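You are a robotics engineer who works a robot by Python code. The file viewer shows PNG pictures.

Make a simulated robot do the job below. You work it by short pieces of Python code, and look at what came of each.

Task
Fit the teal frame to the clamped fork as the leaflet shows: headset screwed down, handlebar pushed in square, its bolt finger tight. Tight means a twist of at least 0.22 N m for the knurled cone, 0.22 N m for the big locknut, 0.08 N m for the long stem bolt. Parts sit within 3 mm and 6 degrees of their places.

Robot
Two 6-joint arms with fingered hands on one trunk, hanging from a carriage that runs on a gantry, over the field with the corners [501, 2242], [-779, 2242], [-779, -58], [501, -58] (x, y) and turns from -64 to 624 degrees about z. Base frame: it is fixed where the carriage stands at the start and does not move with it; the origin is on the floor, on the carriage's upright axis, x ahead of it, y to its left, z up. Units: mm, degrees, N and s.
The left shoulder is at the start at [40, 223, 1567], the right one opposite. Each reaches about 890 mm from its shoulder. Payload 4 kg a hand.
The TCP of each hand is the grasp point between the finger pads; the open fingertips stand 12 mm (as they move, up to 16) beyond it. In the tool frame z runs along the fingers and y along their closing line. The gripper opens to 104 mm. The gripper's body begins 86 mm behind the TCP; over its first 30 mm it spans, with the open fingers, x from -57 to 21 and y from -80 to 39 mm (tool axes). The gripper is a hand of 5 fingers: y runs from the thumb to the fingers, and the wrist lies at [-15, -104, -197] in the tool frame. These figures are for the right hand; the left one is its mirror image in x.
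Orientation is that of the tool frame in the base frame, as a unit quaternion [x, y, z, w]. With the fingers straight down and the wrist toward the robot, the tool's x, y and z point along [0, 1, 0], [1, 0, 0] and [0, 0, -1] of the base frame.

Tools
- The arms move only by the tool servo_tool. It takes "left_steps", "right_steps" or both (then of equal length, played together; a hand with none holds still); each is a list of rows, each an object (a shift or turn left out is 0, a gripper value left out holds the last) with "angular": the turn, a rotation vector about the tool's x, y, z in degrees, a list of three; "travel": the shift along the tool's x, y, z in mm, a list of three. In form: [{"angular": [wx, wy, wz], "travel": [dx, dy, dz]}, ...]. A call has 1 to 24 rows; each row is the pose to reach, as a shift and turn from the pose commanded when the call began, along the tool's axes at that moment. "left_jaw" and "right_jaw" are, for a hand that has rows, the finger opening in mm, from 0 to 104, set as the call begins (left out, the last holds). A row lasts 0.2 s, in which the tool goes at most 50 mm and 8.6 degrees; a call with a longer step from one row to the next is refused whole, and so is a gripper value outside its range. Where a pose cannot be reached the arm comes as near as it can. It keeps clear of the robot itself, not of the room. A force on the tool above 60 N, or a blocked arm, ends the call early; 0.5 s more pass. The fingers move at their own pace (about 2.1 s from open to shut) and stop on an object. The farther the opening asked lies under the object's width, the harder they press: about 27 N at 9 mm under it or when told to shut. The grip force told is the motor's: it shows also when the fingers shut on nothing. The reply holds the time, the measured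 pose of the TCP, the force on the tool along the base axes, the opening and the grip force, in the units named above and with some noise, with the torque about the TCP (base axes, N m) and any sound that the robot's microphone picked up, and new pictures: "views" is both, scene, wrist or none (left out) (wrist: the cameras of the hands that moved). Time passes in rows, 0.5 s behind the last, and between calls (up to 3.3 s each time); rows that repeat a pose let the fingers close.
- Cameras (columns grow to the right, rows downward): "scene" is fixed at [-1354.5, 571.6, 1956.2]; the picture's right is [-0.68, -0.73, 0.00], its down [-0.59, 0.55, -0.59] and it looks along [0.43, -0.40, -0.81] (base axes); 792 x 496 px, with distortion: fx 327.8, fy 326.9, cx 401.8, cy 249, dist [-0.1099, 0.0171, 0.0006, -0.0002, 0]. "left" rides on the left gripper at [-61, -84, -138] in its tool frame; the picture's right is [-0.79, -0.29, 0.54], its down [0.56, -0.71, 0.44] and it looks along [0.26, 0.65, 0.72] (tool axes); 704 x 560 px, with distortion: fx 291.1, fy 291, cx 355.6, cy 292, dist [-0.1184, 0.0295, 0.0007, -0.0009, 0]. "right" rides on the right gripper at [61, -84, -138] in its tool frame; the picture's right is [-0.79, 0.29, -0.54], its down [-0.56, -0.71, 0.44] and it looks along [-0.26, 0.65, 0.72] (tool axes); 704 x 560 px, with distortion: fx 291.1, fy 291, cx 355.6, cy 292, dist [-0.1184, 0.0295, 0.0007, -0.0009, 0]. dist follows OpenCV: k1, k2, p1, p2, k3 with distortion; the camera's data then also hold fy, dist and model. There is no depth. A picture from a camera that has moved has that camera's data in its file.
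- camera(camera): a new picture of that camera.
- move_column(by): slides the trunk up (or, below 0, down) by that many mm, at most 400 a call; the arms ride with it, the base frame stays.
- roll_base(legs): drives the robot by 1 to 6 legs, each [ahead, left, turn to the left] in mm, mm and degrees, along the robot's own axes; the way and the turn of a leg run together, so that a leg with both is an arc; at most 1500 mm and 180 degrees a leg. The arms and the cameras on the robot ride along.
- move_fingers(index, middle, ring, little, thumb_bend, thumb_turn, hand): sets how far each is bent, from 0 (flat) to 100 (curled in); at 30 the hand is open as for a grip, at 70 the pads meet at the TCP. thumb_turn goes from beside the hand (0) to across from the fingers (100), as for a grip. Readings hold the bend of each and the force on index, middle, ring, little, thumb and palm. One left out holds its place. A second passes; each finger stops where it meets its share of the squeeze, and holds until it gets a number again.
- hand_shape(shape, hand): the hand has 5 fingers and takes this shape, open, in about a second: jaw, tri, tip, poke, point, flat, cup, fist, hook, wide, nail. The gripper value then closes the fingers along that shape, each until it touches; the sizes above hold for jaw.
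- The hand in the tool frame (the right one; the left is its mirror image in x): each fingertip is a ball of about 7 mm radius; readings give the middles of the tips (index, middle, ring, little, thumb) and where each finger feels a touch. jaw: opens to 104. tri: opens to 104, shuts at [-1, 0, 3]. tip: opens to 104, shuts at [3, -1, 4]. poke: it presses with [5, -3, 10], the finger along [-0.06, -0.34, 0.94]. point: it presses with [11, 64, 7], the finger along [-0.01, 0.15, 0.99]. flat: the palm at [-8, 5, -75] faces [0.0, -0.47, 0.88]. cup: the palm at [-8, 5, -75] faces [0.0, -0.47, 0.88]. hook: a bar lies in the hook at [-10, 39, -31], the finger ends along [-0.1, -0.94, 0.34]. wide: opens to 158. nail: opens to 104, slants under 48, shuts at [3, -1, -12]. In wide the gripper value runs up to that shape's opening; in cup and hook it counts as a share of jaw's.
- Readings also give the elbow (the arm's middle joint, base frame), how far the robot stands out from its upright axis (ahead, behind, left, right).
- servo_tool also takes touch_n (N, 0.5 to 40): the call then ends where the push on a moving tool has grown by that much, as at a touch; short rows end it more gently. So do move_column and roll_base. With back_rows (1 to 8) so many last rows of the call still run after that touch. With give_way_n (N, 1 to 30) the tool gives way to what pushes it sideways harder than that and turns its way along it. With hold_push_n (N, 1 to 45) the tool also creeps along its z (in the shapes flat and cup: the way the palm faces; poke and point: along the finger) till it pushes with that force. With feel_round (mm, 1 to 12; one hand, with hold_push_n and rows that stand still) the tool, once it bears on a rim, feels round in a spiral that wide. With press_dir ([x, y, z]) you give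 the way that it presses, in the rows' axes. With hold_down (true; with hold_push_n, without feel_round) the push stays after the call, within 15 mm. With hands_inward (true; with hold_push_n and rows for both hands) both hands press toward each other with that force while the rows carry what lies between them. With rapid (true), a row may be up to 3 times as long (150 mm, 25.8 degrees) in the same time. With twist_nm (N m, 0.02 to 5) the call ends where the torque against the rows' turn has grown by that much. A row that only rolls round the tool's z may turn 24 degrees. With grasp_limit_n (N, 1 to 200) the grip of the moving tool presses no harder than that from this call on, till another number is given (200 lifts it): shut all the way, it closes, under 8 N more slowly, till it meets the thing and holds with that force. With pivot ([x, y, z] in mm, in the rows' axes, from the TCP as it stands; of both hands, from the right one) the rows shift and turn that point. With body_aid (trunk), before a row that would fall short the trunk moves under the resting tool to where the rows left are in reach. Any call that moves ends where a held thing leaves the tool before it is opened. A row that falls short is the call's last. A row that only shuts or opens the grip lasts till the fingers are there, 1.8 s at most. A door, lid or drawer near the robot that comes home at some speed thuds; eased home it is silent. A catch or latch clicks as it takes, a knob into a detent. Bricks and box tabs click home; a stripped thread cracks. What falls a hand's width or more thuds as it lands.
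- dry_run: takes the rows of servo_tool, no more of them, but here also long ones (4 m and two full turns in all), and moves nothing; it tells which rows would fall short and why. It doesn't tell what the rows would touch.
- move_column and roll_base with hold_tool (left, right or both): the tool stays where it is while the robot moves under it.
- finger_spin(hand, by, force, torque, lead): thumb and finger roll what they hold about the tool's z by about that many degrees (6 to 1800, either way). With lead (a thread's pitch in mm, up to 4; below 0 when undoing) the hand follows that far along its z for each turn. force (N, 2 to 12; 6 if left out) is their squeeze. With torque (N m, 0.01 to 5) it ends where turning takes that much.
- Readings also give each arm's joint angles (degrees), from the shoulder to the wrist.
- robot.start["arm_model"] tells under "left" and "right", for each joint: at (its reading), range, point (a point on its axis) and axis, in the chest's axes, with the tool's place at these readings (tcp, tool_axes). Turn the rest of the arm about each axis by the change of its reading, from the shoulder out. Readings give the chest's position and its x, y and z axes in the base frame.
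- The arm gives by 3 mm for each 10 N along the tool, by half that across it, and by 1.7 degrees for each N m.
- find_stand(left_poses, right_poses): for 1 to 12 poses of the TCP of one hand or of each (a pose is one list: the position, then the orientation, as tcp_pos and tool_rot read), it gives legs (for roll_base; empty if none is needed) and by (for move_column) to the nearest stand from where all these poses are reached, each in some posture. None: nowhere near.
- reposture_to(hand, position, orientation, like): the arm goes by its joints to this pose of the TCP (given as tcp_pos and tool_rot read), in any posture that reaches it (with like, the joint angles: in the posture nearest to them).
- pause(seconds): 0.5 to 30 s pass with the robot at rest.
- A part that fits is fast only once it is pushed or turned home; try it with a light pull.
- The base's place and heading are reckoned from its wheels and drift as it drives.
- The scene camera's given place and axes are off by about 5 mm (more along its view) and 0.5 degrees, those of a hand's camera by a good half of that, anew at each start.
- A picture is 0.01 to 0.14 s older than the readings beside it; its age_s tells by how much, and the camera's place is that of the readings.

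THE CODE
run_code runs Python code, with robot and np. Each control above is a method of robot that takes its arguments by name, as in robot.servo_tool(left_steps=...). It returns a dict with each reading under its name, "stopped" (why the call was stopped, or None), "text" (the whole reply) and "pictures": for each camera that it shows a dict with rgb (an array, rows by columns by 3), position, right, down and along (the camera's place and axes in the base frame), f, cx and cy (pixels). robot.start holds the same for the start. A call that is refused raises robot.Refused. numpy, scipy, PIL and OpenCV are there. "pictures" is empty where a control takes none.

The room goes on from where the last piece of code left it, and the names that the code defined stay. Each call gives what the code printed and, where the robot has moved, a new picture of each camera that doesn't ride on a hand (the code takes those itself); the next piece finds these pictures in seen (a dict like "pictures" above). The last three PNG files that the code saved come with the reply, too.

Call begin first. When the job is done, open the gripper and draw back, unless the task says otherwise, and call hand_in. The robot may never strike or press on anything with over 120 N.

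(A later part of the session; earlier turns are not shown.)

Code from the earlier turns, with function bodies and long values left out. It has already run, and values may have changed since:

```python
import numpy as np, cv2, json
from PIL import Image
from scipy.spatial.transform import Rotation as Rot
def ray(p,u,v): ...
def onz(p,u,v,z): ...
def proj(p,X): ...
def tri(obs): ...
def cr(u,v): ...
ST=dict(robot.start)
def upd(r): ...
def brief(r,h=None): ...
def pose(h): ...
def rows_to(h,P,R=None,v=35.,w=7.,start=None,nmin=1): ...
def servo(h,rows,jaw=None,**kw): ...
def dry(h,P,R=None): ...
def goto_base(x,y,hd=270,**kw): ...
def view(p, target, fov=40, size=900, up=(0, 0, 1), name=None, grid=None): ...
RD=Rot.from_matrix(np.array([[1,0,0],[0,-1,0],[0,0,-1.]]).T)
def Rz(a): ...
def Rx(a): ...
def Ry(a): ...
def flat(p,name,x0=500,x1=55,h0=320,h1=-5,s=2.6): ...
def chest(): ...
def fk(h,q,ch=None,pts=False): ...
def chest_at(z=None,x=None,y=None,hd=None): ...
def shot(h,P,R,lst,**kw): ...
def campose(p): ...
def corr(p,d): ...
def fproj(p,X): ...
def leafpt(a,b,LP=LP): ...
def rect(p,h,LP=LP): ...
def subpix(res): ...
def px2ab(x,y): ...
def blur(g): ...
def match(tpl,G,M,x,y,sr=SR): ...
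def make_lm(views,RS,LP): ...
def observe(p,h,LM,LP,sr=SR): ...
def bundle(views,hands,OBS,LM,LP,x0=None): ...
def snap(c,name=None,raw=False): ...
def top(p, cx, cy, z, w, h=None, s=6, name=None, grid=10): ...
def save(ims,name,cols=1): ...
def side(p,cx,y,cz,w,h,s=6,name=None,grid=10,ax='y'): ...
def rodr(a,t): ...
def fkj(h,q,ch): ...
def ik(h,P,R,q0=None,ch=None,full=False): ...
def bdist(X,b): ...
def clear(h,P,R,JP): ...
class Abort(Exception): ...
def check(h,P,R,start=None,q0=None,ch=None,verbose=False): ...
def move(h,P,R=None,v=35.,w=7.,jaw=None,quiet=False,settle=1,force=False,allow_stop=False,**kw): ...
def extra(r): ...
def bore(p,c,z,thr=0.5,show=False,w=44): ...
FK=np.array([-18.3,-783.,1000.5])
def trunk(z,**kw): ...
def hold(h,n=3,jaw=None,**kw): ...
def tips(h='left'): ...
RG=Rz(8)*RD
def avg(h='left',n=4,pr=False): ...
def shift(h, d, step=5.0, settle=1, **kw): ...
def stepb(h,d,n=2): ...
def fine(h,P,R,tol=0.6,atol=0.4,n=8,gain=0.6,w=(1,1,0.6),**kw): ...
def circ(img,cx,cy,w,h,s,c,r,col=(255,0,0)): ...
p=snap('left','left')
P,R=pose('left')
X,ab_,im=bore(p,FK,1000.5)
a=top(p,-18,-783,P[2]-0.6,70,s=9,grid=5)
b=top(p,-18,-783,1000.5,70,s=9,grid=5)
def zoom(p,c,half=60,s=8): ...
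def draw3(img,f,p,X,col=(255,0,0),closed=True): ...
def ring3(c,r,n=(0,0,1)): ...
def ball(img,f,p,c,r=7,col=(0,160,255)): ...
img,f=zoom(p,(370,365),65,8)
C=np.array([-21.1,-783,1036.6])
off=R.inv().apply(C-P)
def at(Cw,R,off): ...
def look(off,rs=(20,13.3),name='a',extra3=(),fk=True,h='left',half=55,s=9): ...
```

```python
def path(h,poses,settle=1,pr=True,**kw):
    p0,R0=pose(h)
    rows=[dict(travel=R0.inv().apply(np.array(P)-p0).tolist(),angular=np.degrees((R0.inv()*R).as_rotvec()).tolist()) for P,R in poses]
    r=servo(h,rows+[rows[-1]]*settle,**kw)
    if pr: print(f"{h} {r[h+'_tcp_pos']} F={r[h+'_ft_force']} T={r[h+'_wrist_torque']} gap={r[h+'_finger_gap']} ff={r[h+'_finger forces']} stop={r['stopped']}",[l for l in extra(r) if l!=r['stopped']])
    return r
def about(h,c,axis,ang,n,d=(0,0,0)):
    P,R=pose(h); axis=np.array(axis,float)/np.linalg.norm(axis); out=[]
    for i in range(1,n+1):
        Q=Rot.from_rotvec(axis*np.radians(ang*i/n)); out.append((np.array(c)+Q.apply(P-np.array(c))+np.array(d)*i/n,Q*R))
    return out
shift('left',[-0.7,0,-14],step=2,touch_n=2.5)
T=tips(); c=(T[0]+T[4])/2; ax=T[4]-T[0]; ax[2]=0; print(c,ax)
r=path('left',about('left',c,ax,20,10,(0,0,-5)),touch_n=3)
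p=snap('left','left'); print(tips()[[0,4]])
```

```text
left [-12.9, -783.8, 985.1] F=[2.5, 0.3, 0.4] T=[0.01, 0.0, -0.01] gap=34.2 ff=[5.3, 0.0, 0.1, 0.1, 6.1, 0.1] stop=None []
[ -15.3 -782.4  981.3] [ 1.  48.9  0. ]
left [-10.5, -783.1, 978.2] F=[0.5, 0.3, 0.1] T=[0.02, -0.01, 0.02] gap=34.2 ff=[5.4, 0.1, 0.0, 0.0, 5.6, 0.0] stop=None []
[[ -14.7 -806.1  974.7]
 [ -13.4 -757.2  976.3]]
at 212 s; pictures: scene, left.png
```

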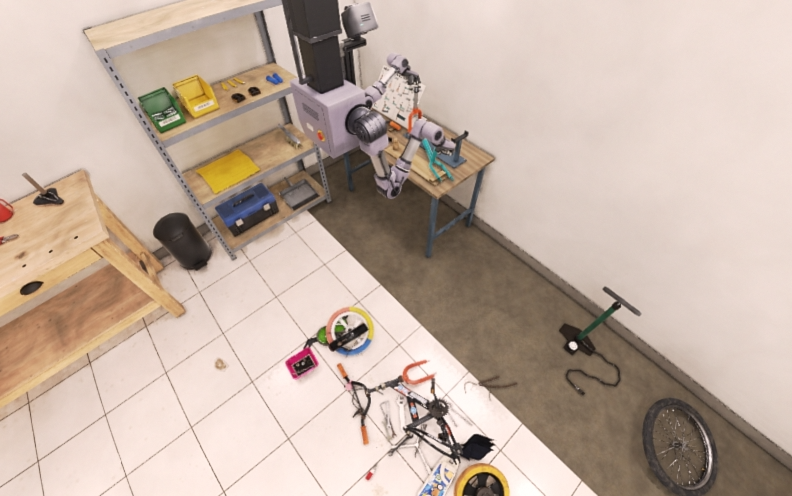

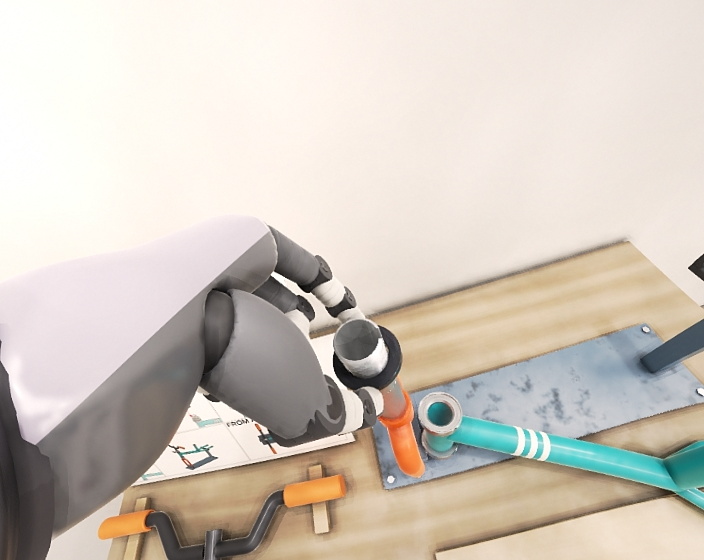

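```python
T=tips(); c=(T[0]+T[4])/2; ax=T[4]-T[0]; ax[2]=0
r=path('left',about('left',c,ax,20,10,(-0.7,0,-8)),touch_n=3)
p=snap('left'); ims=[p['rgb']]
if not r['stopped']:
    r=shift('left',[0,0,-45],step=3,touch_n=3); ims.append(snap('left')['rgb']); print(tips()[[0,4]])
save(ims,'a',2)
```

```text
left [-9.8, -784.3, 969.2] F=[2.2, 0.5, -0.1] T=[-0.03, 0.01, -0.01] gap=35.7 ff=[6.1, 0.1, 0.1, 0.0, 5.7, 0.0] stop=None []
left [-11.3, -784.8, 922.9] F=[1.7, 1.4, 0.6] T=[0.0, -0.01, -0.01] gap=34.3 ff=[5.0, 0.0, 0.1, 0.0, 6.0, 0.1] stop=None []
[[ -16.5 -807.8  920.8]
 [ -15.4 -758.1  922.9]]
at 218 s; pictures: scene, a.png
```

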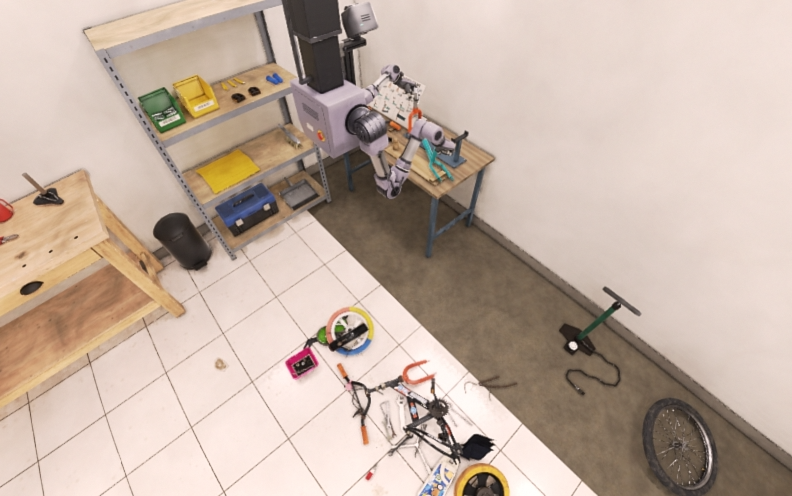

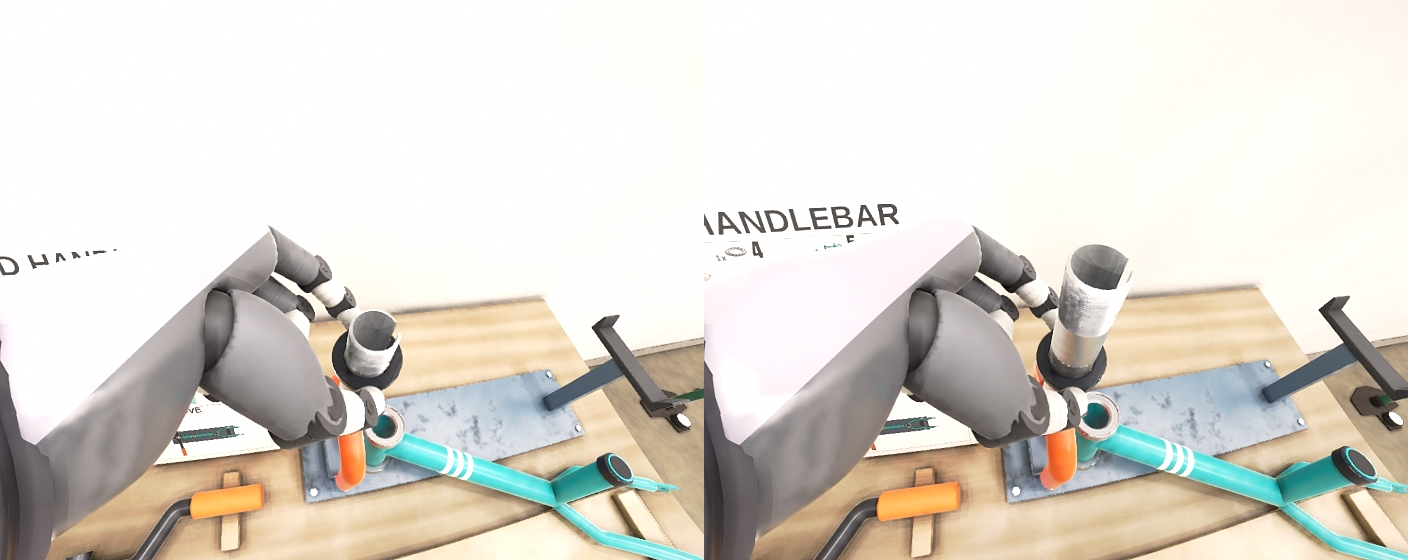

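```python
r=shift('left',[0.7,0.5,-40],step=3,touch_n=3)
if not r['stopped']: r=shift('left',[0,0,-22],step=1.2,touch_n=2.5)
print(tips()[[0,4]])
p=snap('left','left'); pr_=snap('right'); view(pr_,[-18,-783,880],fov=30,size=700,name='a');
```

```text
left [-11.4, -783.4, 882.4] F=[1.2, -0.9, 0.1] T=[0.03, 0.0, 0.0] gap=34.2 ff=[5.4, 0.0, 0.0, 0.0, 5.4, 0.0] stop=None []
left [-10.3, -785.2, 867.9] F=[0.4, 0.2, 0.7] T=[-0.02, -0.03, -0.06] gap=34.2 ff=[5.1, 0.1, 0.0, 0.0, 5.7, 0.1] stop=stopped in row 16 (left hand): the force on the tool changed by as much as was asked; the commanded pose now lies on the row's line, as far along as the tool got []
[[ -15.5 -808.2  865.8]
 [ -15.  -759.4  868.5]]
at 224 s; pictures: scene, left.png, a.png
```

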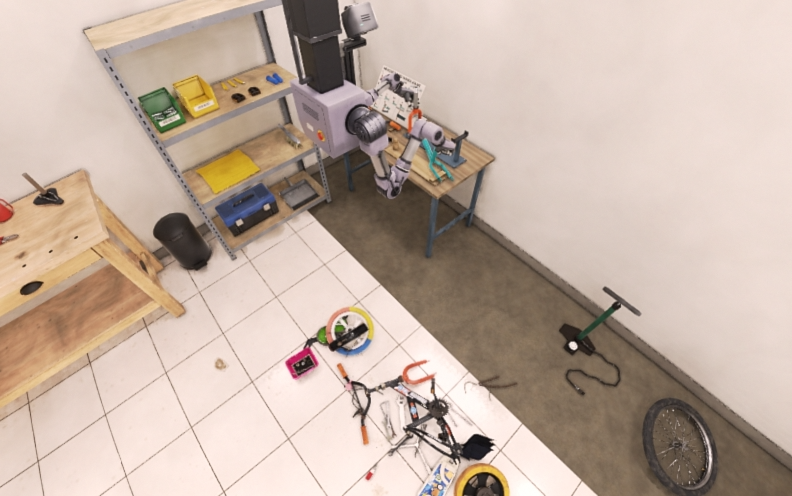

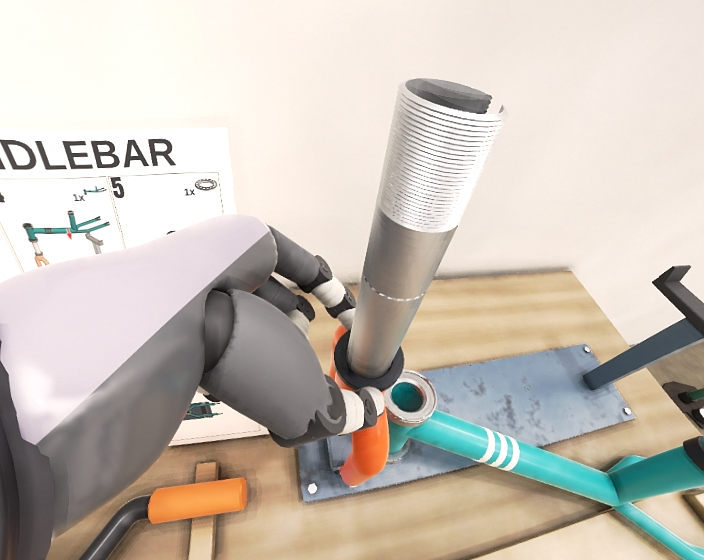

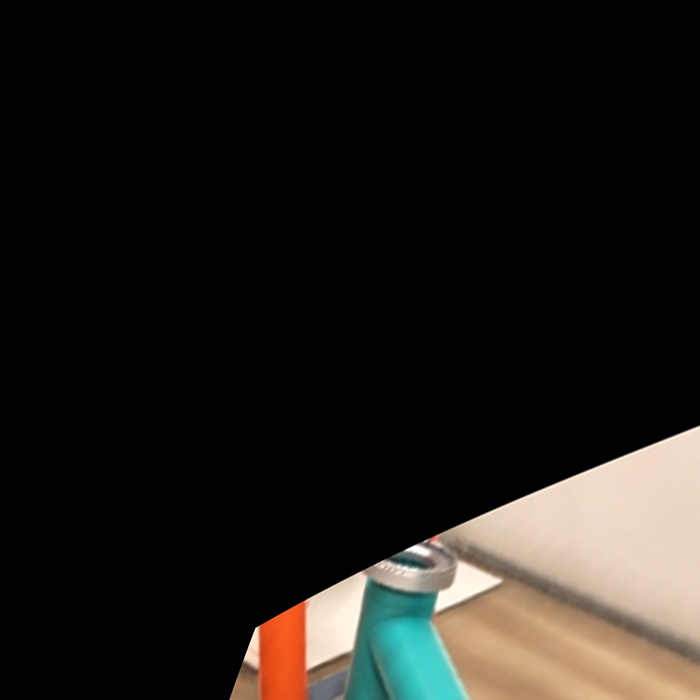

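```python
r=hold('left',4,jaw=56); print(extra(r),r['left_finger_gap'])
r=shift('left',[60,0,40],step=8,touch_n=4)
move('left',[80,-640,900],RD,quiet=True)
move('left',[60,-620,830],RD,quiet=True,settle=2)
p=snap('left','left'); side(p,-18,-783,870,100,80,s=9,name='a',grid=5);
```

```text
[] 55.7
left [50.1, -783.7, 906.9] F=[0.2, 0.6, 0.4] T=[0.01, -0.01, 0.01] gap=55.7 ff=[0.1, 0.0, 0.0, 0.0, 0.0, 0.1] stop=None []
at 233 s; pictures: scene, left.png, a.png
```

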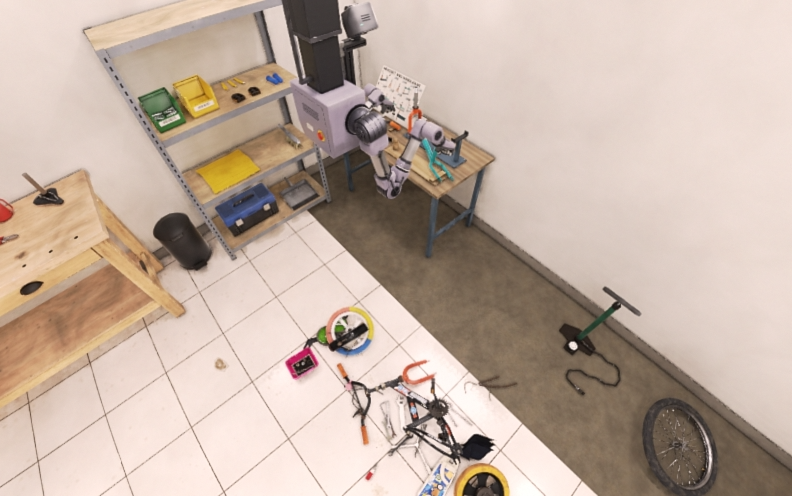

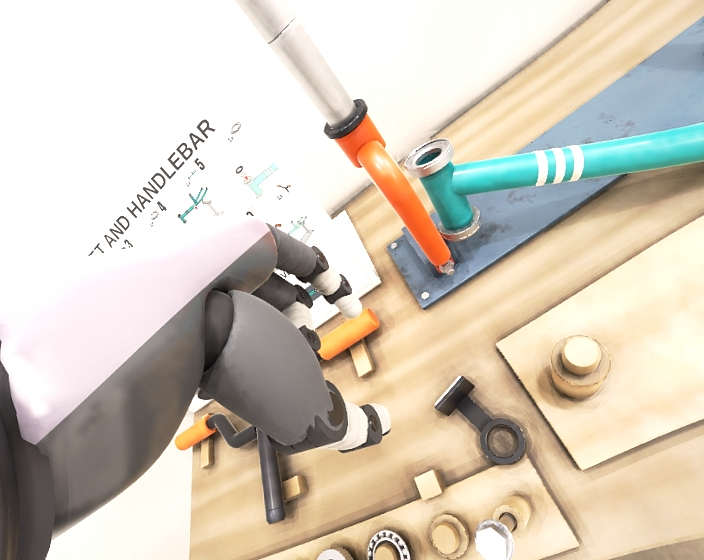

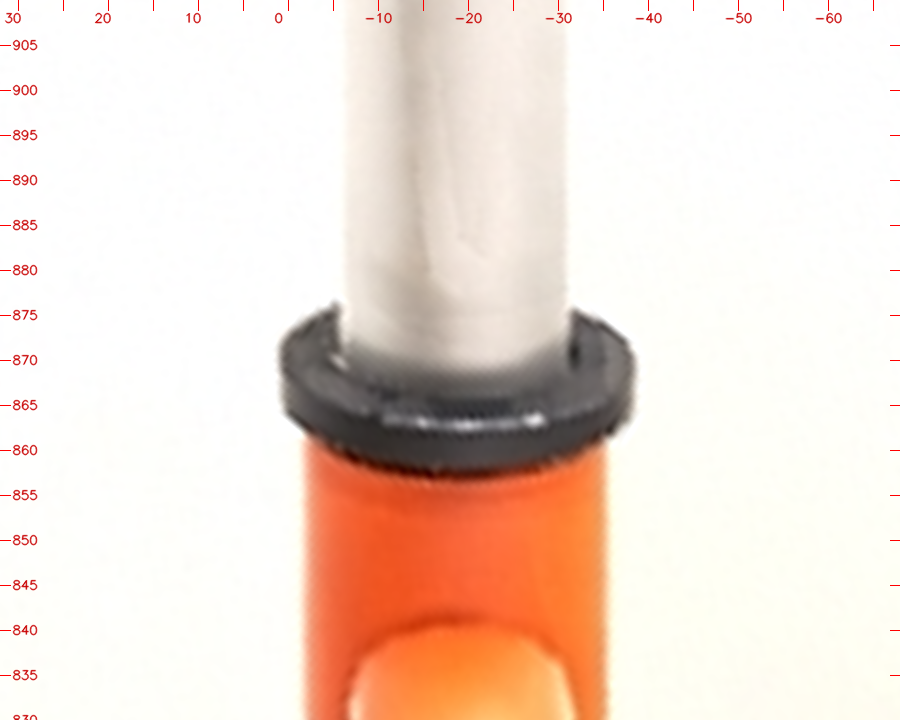

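```python
move('left',[150,-580,830],RG,quiet=True)
move('left',[165,-519,740],RG,jaw=56,settle=2)
p=snap('left'); a=top(p,161,-517,682,70,s=9,grid=5); circ(a,161,-517,70,70,9,(161.8,-518),20.3); save([a],'a')
```

```text
left at [ 162.7 -517.6  740.3] err 2.7mm 0.4deg F=[-0.4, 0.2, 0.1] gap=55.7 stop=None []
at 236 s; pictures: scene, a.png
```

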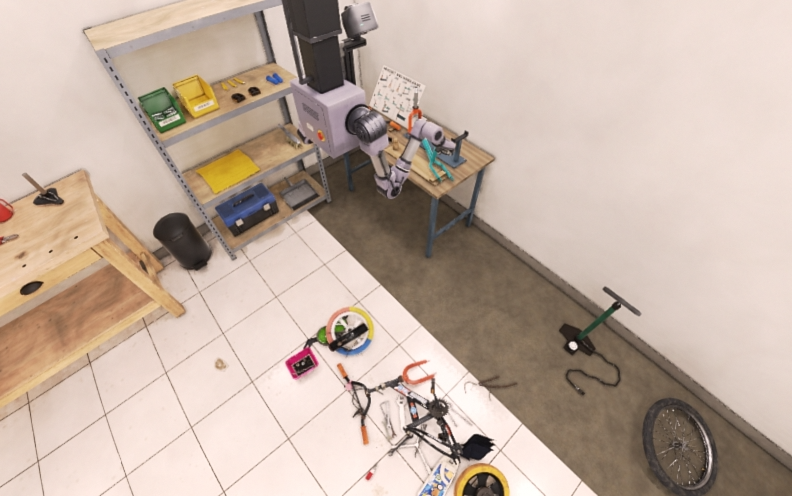

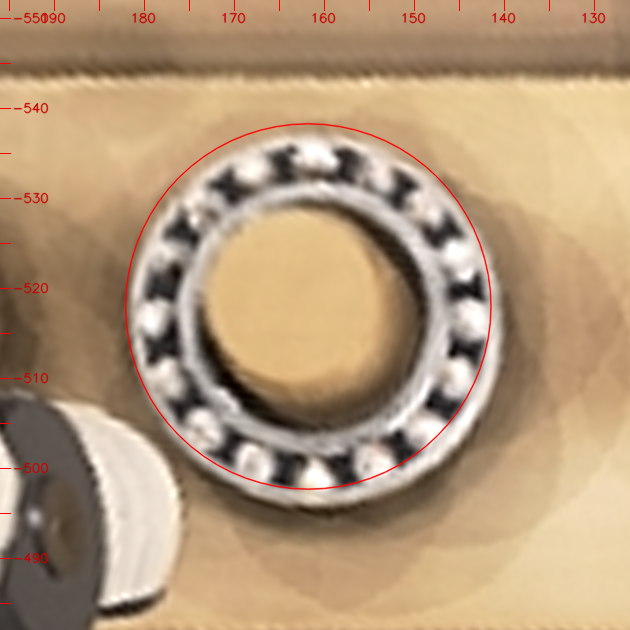

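```python
move('left',[164.4,-518,700],RG,v=12,quiet=True)
fine('left',[164.4,-518,683.5],RG)
r=hold('left',8,jaw=20,grasp_limit_n=6); brief(r,'left'); print(tips()[[0,4]],r['left_fingertips'])
P0g=pose('left')[0]
r=shift('left',[0,0,25],step=2.5,touch_n=4)
P,R=pose('left'); p=snap('left'); 
a=top(p,161,-517,682+P[2]-P0g[2],70,s=9,grid=5); save([a],'a'); print(tips()[[0,4]],P)
```

```text
fine [ 163.9 -518.2  683.9] it 5 err [ 0.5  0.2 -0.4] 0.25 deg
t=242.2 stop=None
 left: pos=[163.8, -518.3, 683.8] F=[0.6, 0.1, 0.3] T=[-0.02, -0.03, -0.02] gap=37.8 g=5.7 ff=[5.7, 0.0, 0.1, 0.0, 5.8, 0.0]
[[ 158.4 -541.9  679.4]
 [ 161.4 -491.4  680.6]] [[-8.6, 22.6, 4.4], [10.7, -3.0, -57.9], [27.0, -3.2, -66.0], [43.2, -5.9, -70.7], [1.3, -27.0, 3.2]]
left [164.5, -517.3, 708.3] F=[0.2, -0.7, -0.3] T=[0.01, -0.03, 0.03] gap=37.8 ff=[5.6, 0.0, 0.0, 0.1, 5.8, 0.1] stop=None []
[[ 159.1 -540.9  703.9]
 [ 162.1 -490.4  705.1]] [ 164.5 -517.3  708.3]
at 245 s; pictures: scene, a.png
```

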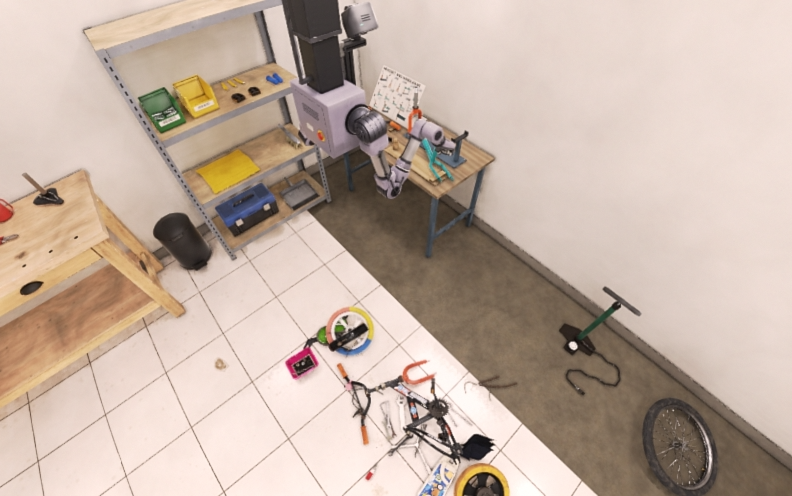

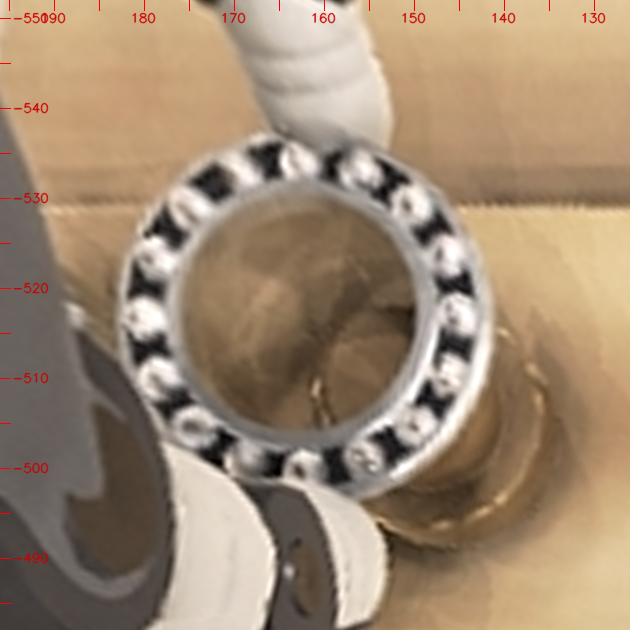

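```python
off=R.inv().apply(np.array([162.4,-517,706.5])-P); print(off)
move('left',[160,-540,830],RG,quiet=True)
move('left',[80,-640,1040],RG,quiet=True)
move('left',at([FK[0],FK[1],1030],RG,off),RG,quiet=True)
fine('left',at([FK[0],FK[1],1008],RG,off),RG)
look(off,rs=(20.5,17.2,13.5),name='a');
```

```text
[-2.  -0.6  1.8]
fine [ -16.3 -783.5 1009.9] it 4 err [ 0.1  0.2 -0.1] 0.37 deg
at 252 s; pictures: scene, a.png
```

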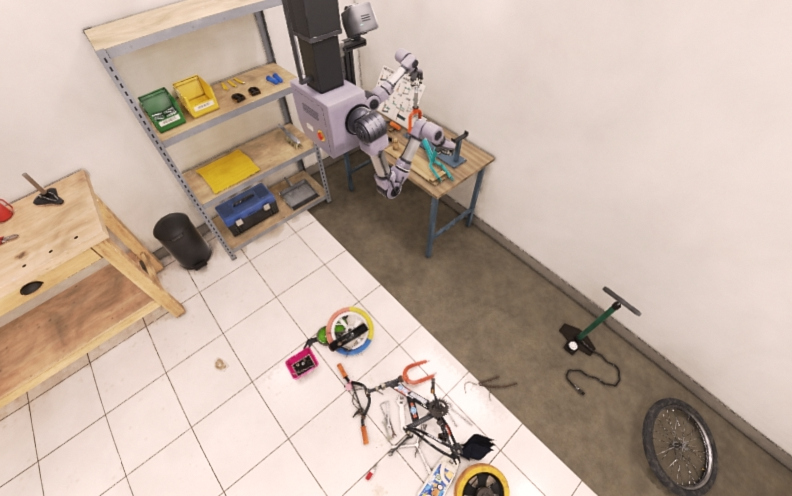

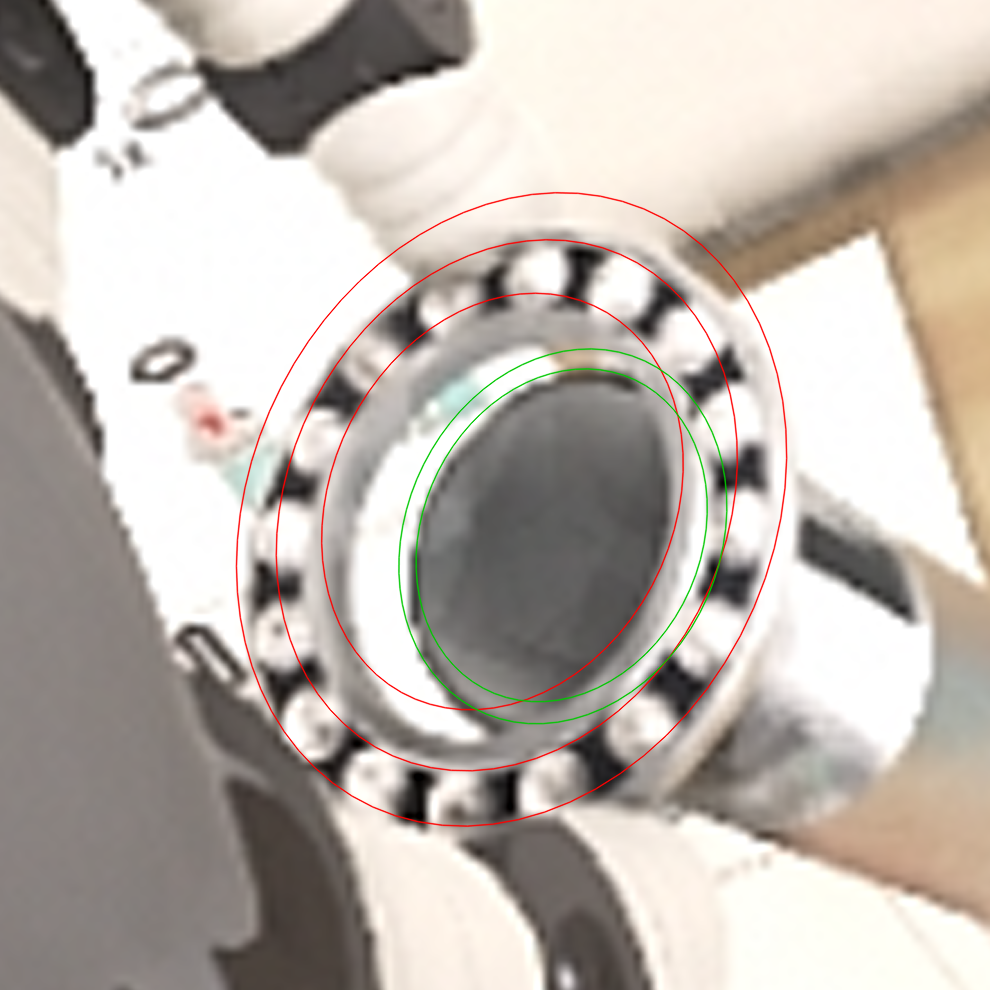

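```python
def pxshift(p,C,du,dv,s=9):
    uv=fproj(p,C)[0]+np.array([du,dv])/s; return onz(p,uv[0],uv[1],C[2])-np.array(C)
p=snap('left'); P,R=pose('left'); C=P+R.apply(off)
d1=pxshift(p,C,-8,31); d2=pxshift(p,FK,-3,8); print(d1,d2,ST['left_fingertips'])
off=off+R.inv().apply(d1)
fine('left',at([FK[0]+d2[0]*.5,FK[1]+d2[1]*.5,1007],RG,off),RG)
look(off,rs=(20.5,17.2,13.5),name='a');
r=shift('left',[0,0,-16],step=0.8,touch_n=1.5)
look(off,rs=(20.5,17.2,13.5),name='b');
```

```text
[1.  1.8 0. ] [0.3 0.4 0. ] [[-7.0, 23.1, 4.9], [10.1, -4.2, -54.3], [27.5, -5.1, -61.9], [41.7, -7.5, -67.7], [0.9, -28.4, 3.7]]
fine [ -17.2 -784.7 1009. ] it 4 err [ 0.2 -0.1 -0.2] 0.31 deg
left [-16.3, -785.4, 1000.6] F=[-0.1, 0.2, -0.7] T=[0.03, 0.01, 0.02] gap=33.0 ff=[3.2, 0.0, 0.0, 0.0, 3.5, 0.0] stop=stopped in row 10 (left hand): the force on the tool changed by as much as was asked; the commanded pose now lies on the row's line, as far along as the tool got []
at 258 s; pictures: scene, a.png, b.png
```

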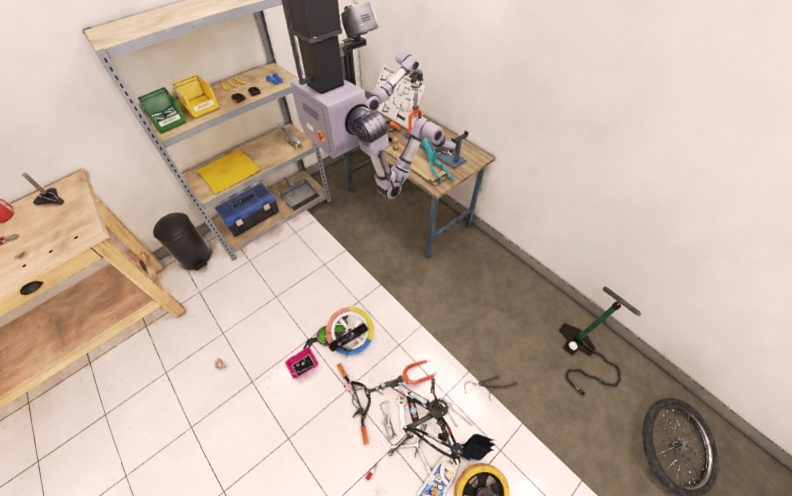

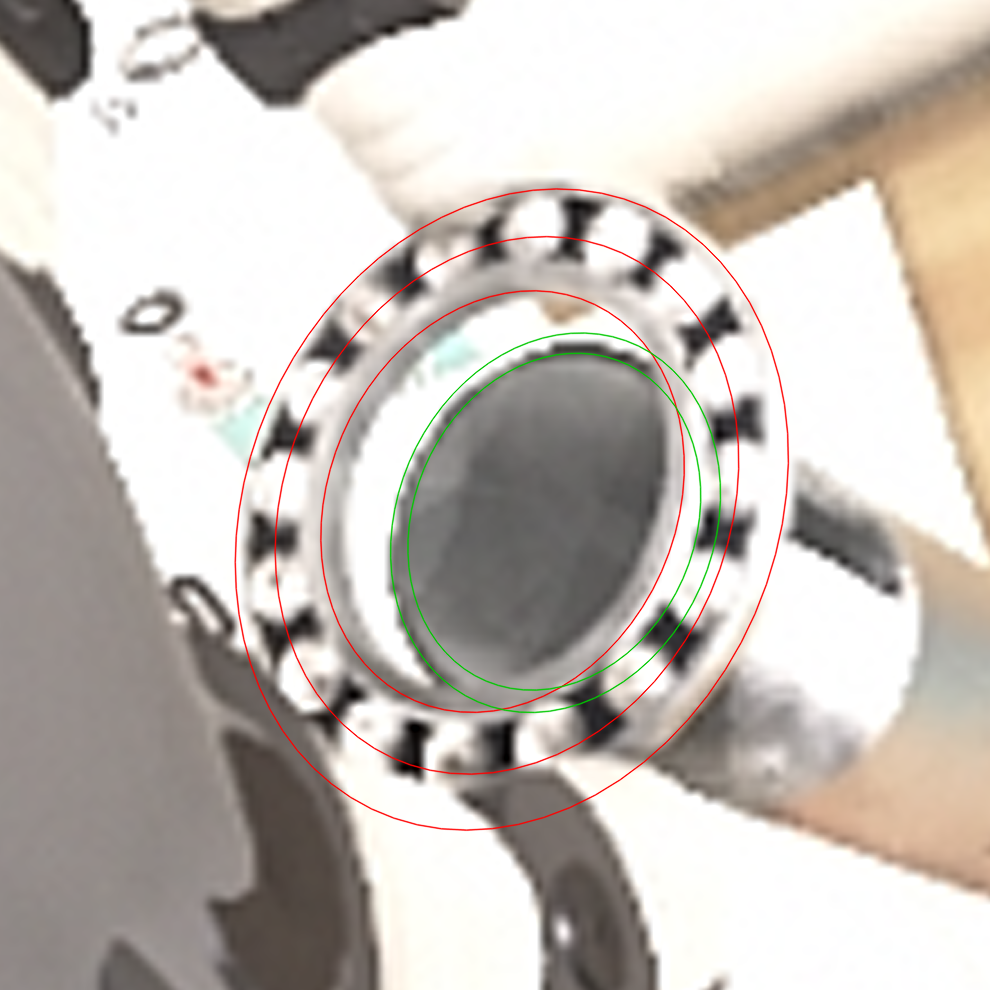

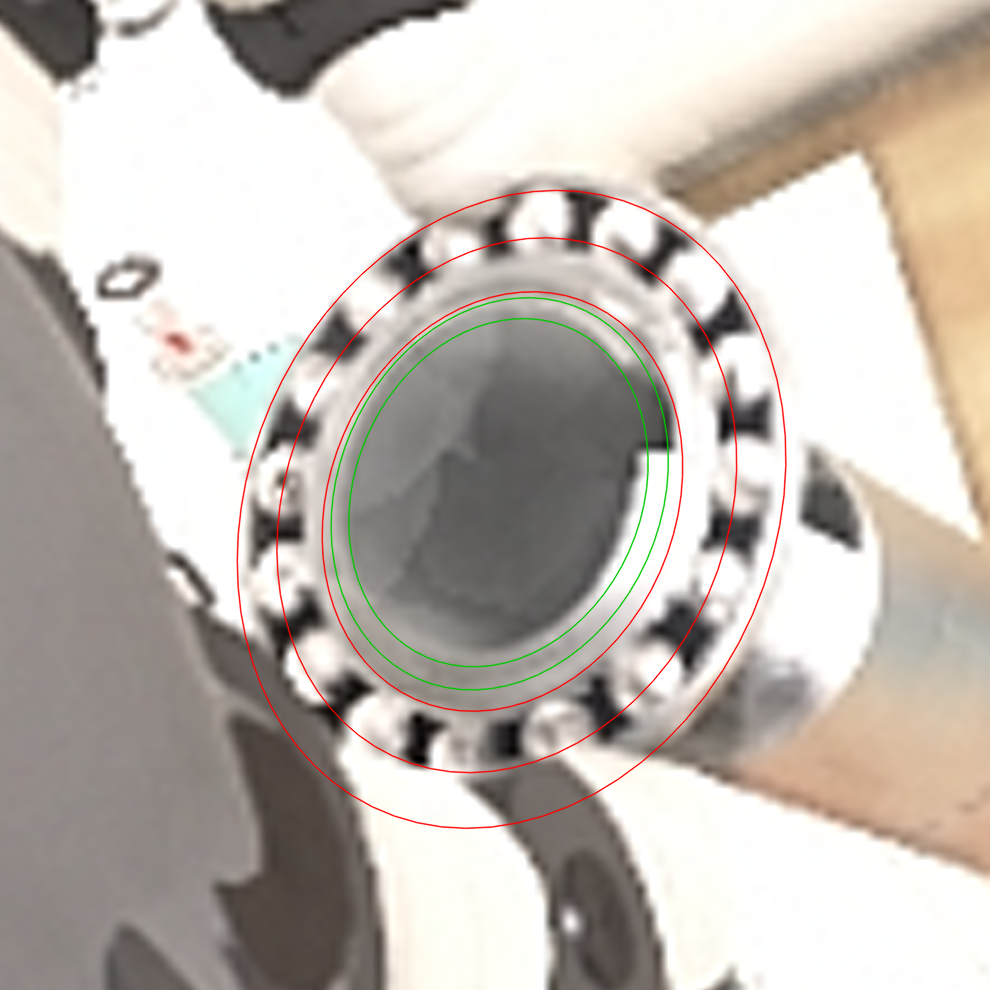

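```python
r=hold('left',3,jaw=20,grasp_limit_n=6); brief(r,'left'); print(r['left_fingertips'])
r=shift('left',[0,0.7,-15],step=0.8,touch_n=2.5)
look(off,rs=(17.2,),name='b'); print(tips()[[0,4]])
```

```text
t=258.3 stop=None
 left: pos=[-16.4, -785.3, 1000.7] F=[-0.4, -0.3, -0.7] T=[0.0, -0.02, 0.0] gap=33.0 g=3.2 ff=[3.2, 0.0, 0.0, 0.1, 3.5, 0.0]
[[-7.0, 23.1, 4.9], [10.1, -4.2, -54.3], [27.5, -5.1, -61.9], [41.7, -7.5, -67.7], [0.9, -28.4, 3.7]]
left [-17.6, -784.7, 986.7] F=[-0.5, 0.6, -0.5] T=[0.0, -0.01, -0.04] gap=32.8 ff=[3.4, 0.1, 0.1, 0.0, 3.4, 0.0] stop=None []
[[ -21.2 -808.6  981.8]
 [ -20.8 -756.5  983.1]]
at 263 s; pictures: scene, b.png
```

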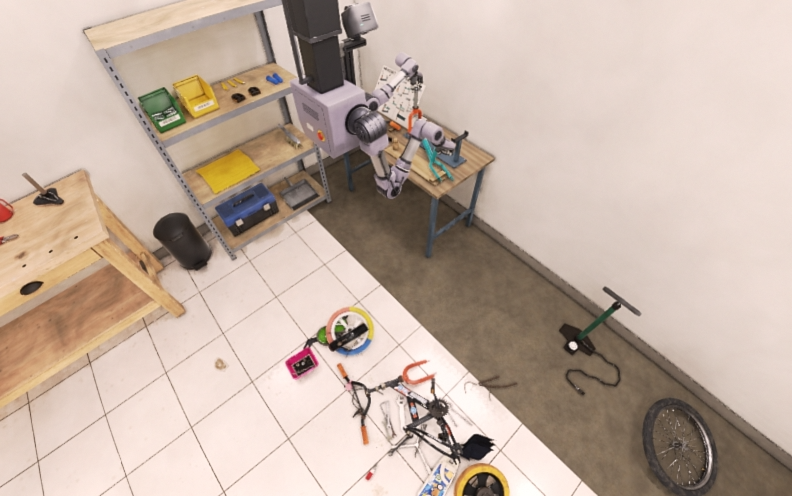

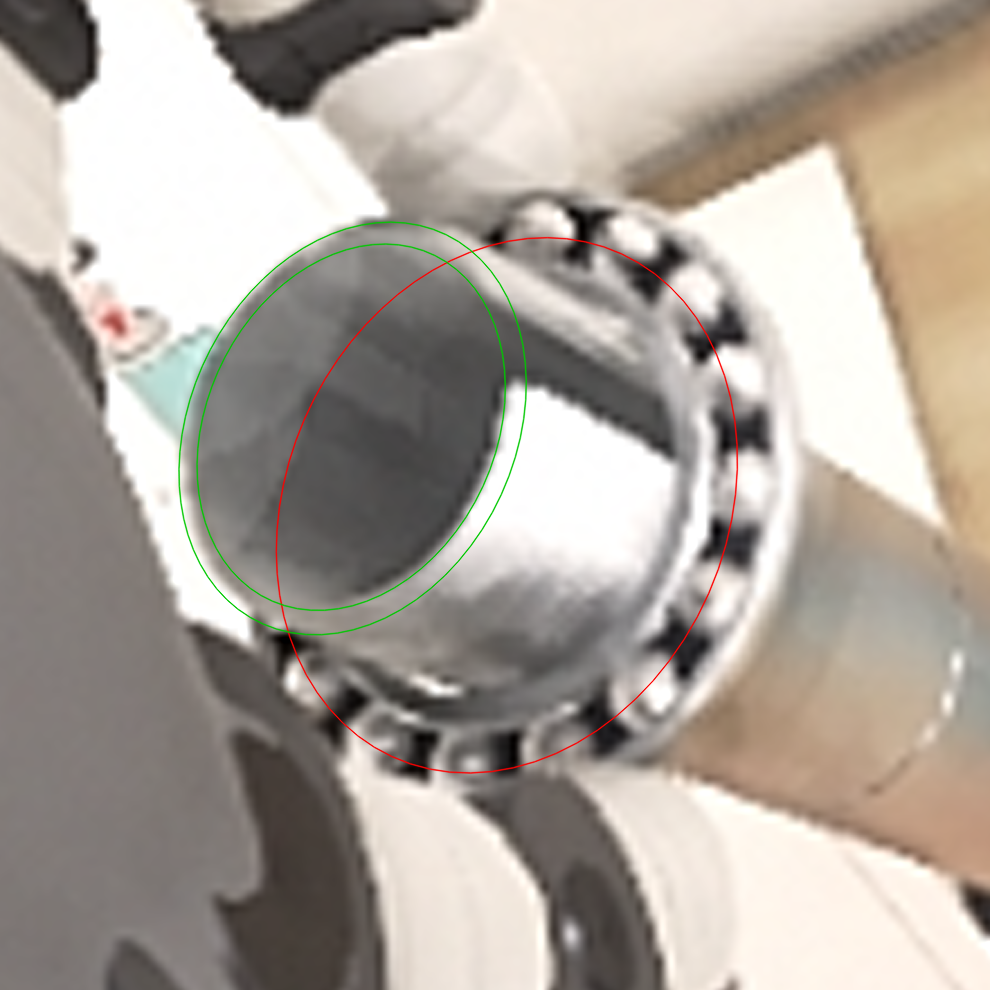

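```python
T=tips(); c=(T[0]+T[4])/2; ax=T[4]-T[0]; ax[2]=0
r=path('left',about('left',c,ax,38,19,(0.7,0,-12)),touch_n=3)
ims=[snap('left')['rgb']]; print(tips()[[0,4]])
if not r['stopped']:
    r=shift('left',[0,0,-45],step=3,touch_n=3); print(tips()[[0,4]])
if not r['stopped']:
    r=shift('left',[0,0,-38],step=3,touch_n=3); print(tips()[[0,4]])
ims.append(snap('left')['rgb']);save(ims,'a',2)
```

```text
left [-14.5, -784.7, 970.5] F=[-0.4, -2.3, -0.5] T=[-0.02, -0.04, -0.03] gap=34.2 ff=[4.6, 0.0, 0.0, 0.0, 3.5, 0.0] stop=None []
[[ -21.  -807.7  969.6]
 [ -17.5 -759.5  970.1]]
left [-14.8, -783.5, 947.5] F=[0.2, -1.8, -1.3] T=[-0.01, 0.0, 0.0] gap=31.9 ff=[5.9, 0.0, 0.0, 0.0, 3.4, 0.0] stop=stopped in row 10 (left hand): the force on the tool changed by as much as was asked; the commanded pose now lies on the row's line, as far along as the tool got []
[[ -21.3 -806.5  946.6]
 [ -19.4 -759.2  948.1]]
at 270 s; pictures: scene, a.png
```

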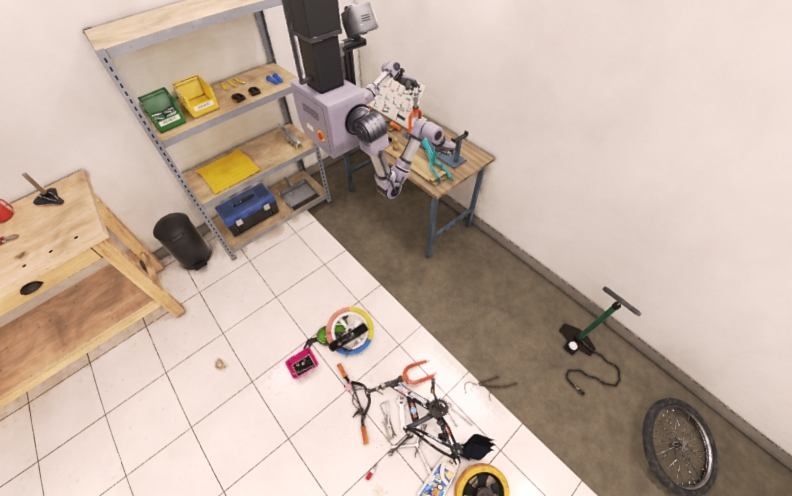

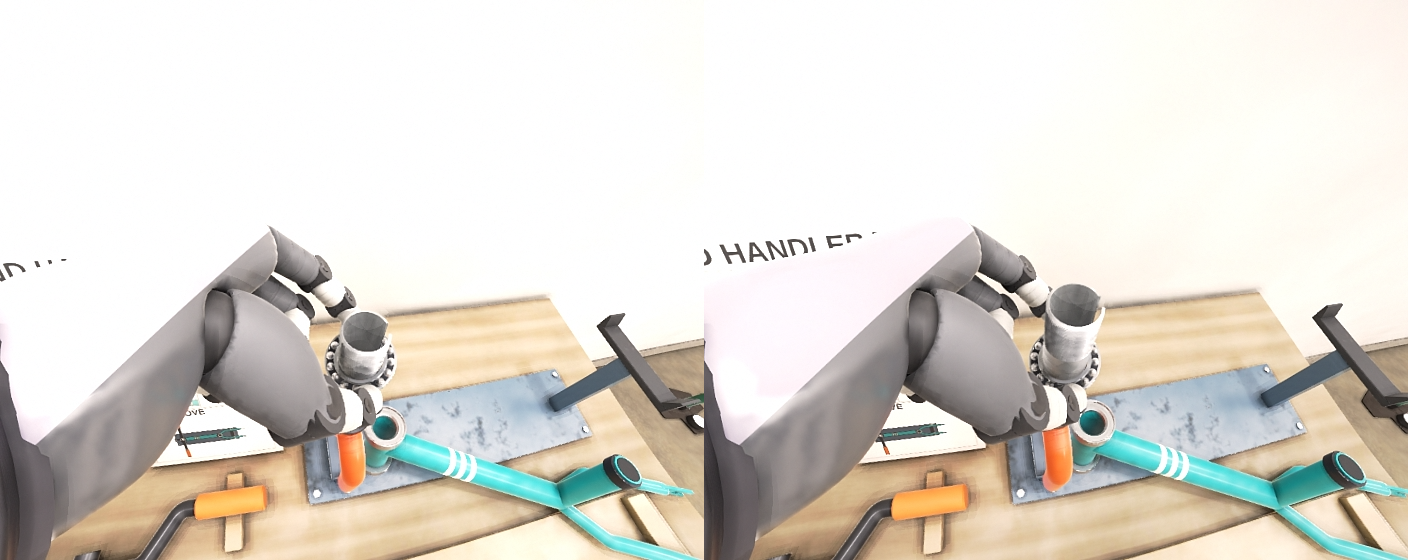

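```python
r=shift('left',[0,-1.2,0],step=1)
r=shift('left',[0,0,-35],step=2.5,touch_n=4); print(tips()[[0,4]])
ims=[snap('left')['rgb']]
if not r['stopped']:
    r=shift('left',[0,0,-28],step=2.5,touch_n=4); print(tips()[[0,4]])
ims.append(snap('left')['rgb']);save(ims,'a',2)
```

```text
left [-13.3, -784.0, 946.6] F=[-0.8, -0.6, 0.7] T=[0.02, 0.0, -0.03] gap=32.4 ff=[4.8, 0.0, 0.1, 0.1, 4.2, 0.1] stop=None []
left [-15.1, -784.1, 913.6] F=[-0.1, -1.5, 0.1] T=[0.0, 0.02, -0.02] gap=32.2 ff=[5.2, 0.1, 0.0, 0.0, 4.2, 0.0] stop=None []
[[ -20.3 -806.1  912.4]
 [ -18.8 -759.2  913.6]]
left [-14.6, -784.6, 885.8] F=[0.3, -0.5, 0.0] T=[0.03, 0.02, -0.01] gap=32.2 ff=[4.8, 0.1, 0.0, 0.0, 4.8, 0.0] stop=None []
[[ -19.8 -806.6  884.6]
 [ -18.3 -759.7  885.8]]
at 277 s; pictures: scene, a.png
```

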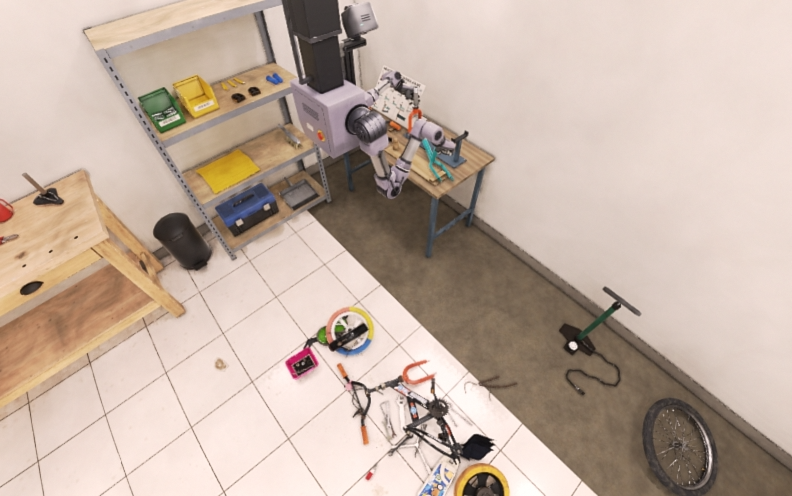

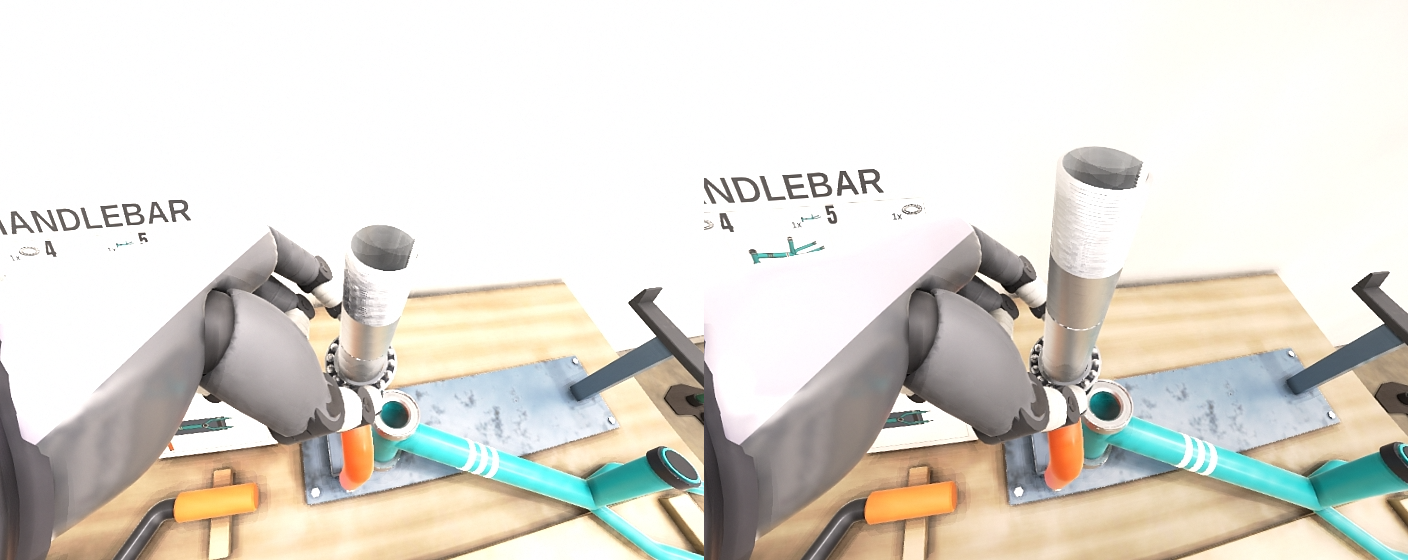

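```python
r=shift('left',[0,0,-16],step=1,touch_n=2.5); print(tips()[[0,4]])
r=hold('left',4,jaw=56); print(extra(r),r['left_finger_gap'])
r=shift('left',[60,0,40],step=8,touch_n=4)
move('left',[80,-640,900],RD,quiet=True)
move('left',[60,-620,830],RD,quiet=True,settle=2)
p=snap('left'); side(p,-18,-783,870,100,80,s=9,name='a',grid=5);
VG=[p]
r=upd(robot.hand_shape(shape='fist',hand='left'))
shot('left',[60,-640,900],Rz(-35)*RD,VG)
shot('left',[-10,-660,950],Rz(-45)*RD,VG)
shot('left',[-40,-640,1000],Rz(-60)*RD,VG)
save([q['rgb'] for q in VG],'b',2)
```

```text
left [-13.7, -785.9, 872.9] F=[-0.5, 0.4, 0.9] T=[0.04, 0.02, 0.0] gap=32.2 ff=[4.7, 0.0, 0.0, 0.0, 4.9, 0.0] stop=stopped in row 16 (left hand): the force on the tool changed by as much as was asked; the commanded pose now lies on the row's line, as far along as the tool got []
[[ -18.9 -807.9  871.7]
 [ -18.2 -760.8  873.3]]
[] 56.8
left [45.2, -784.3, 910.7] F=[0.0, 0.7, 1.0] T=[-0.02, 0.04, 0.01] gap=56.8 ff=[0.1, 0.0, 0.1, 0.1, 0.0, 0.0] stop=None []
unreachable [-40, -640, 1000] 4.893616416516697 [  43.1    4.6    0.    97.7   39.9 -114.   -36.7]
at 293 s; pictures: scene, a.png, b.png
```

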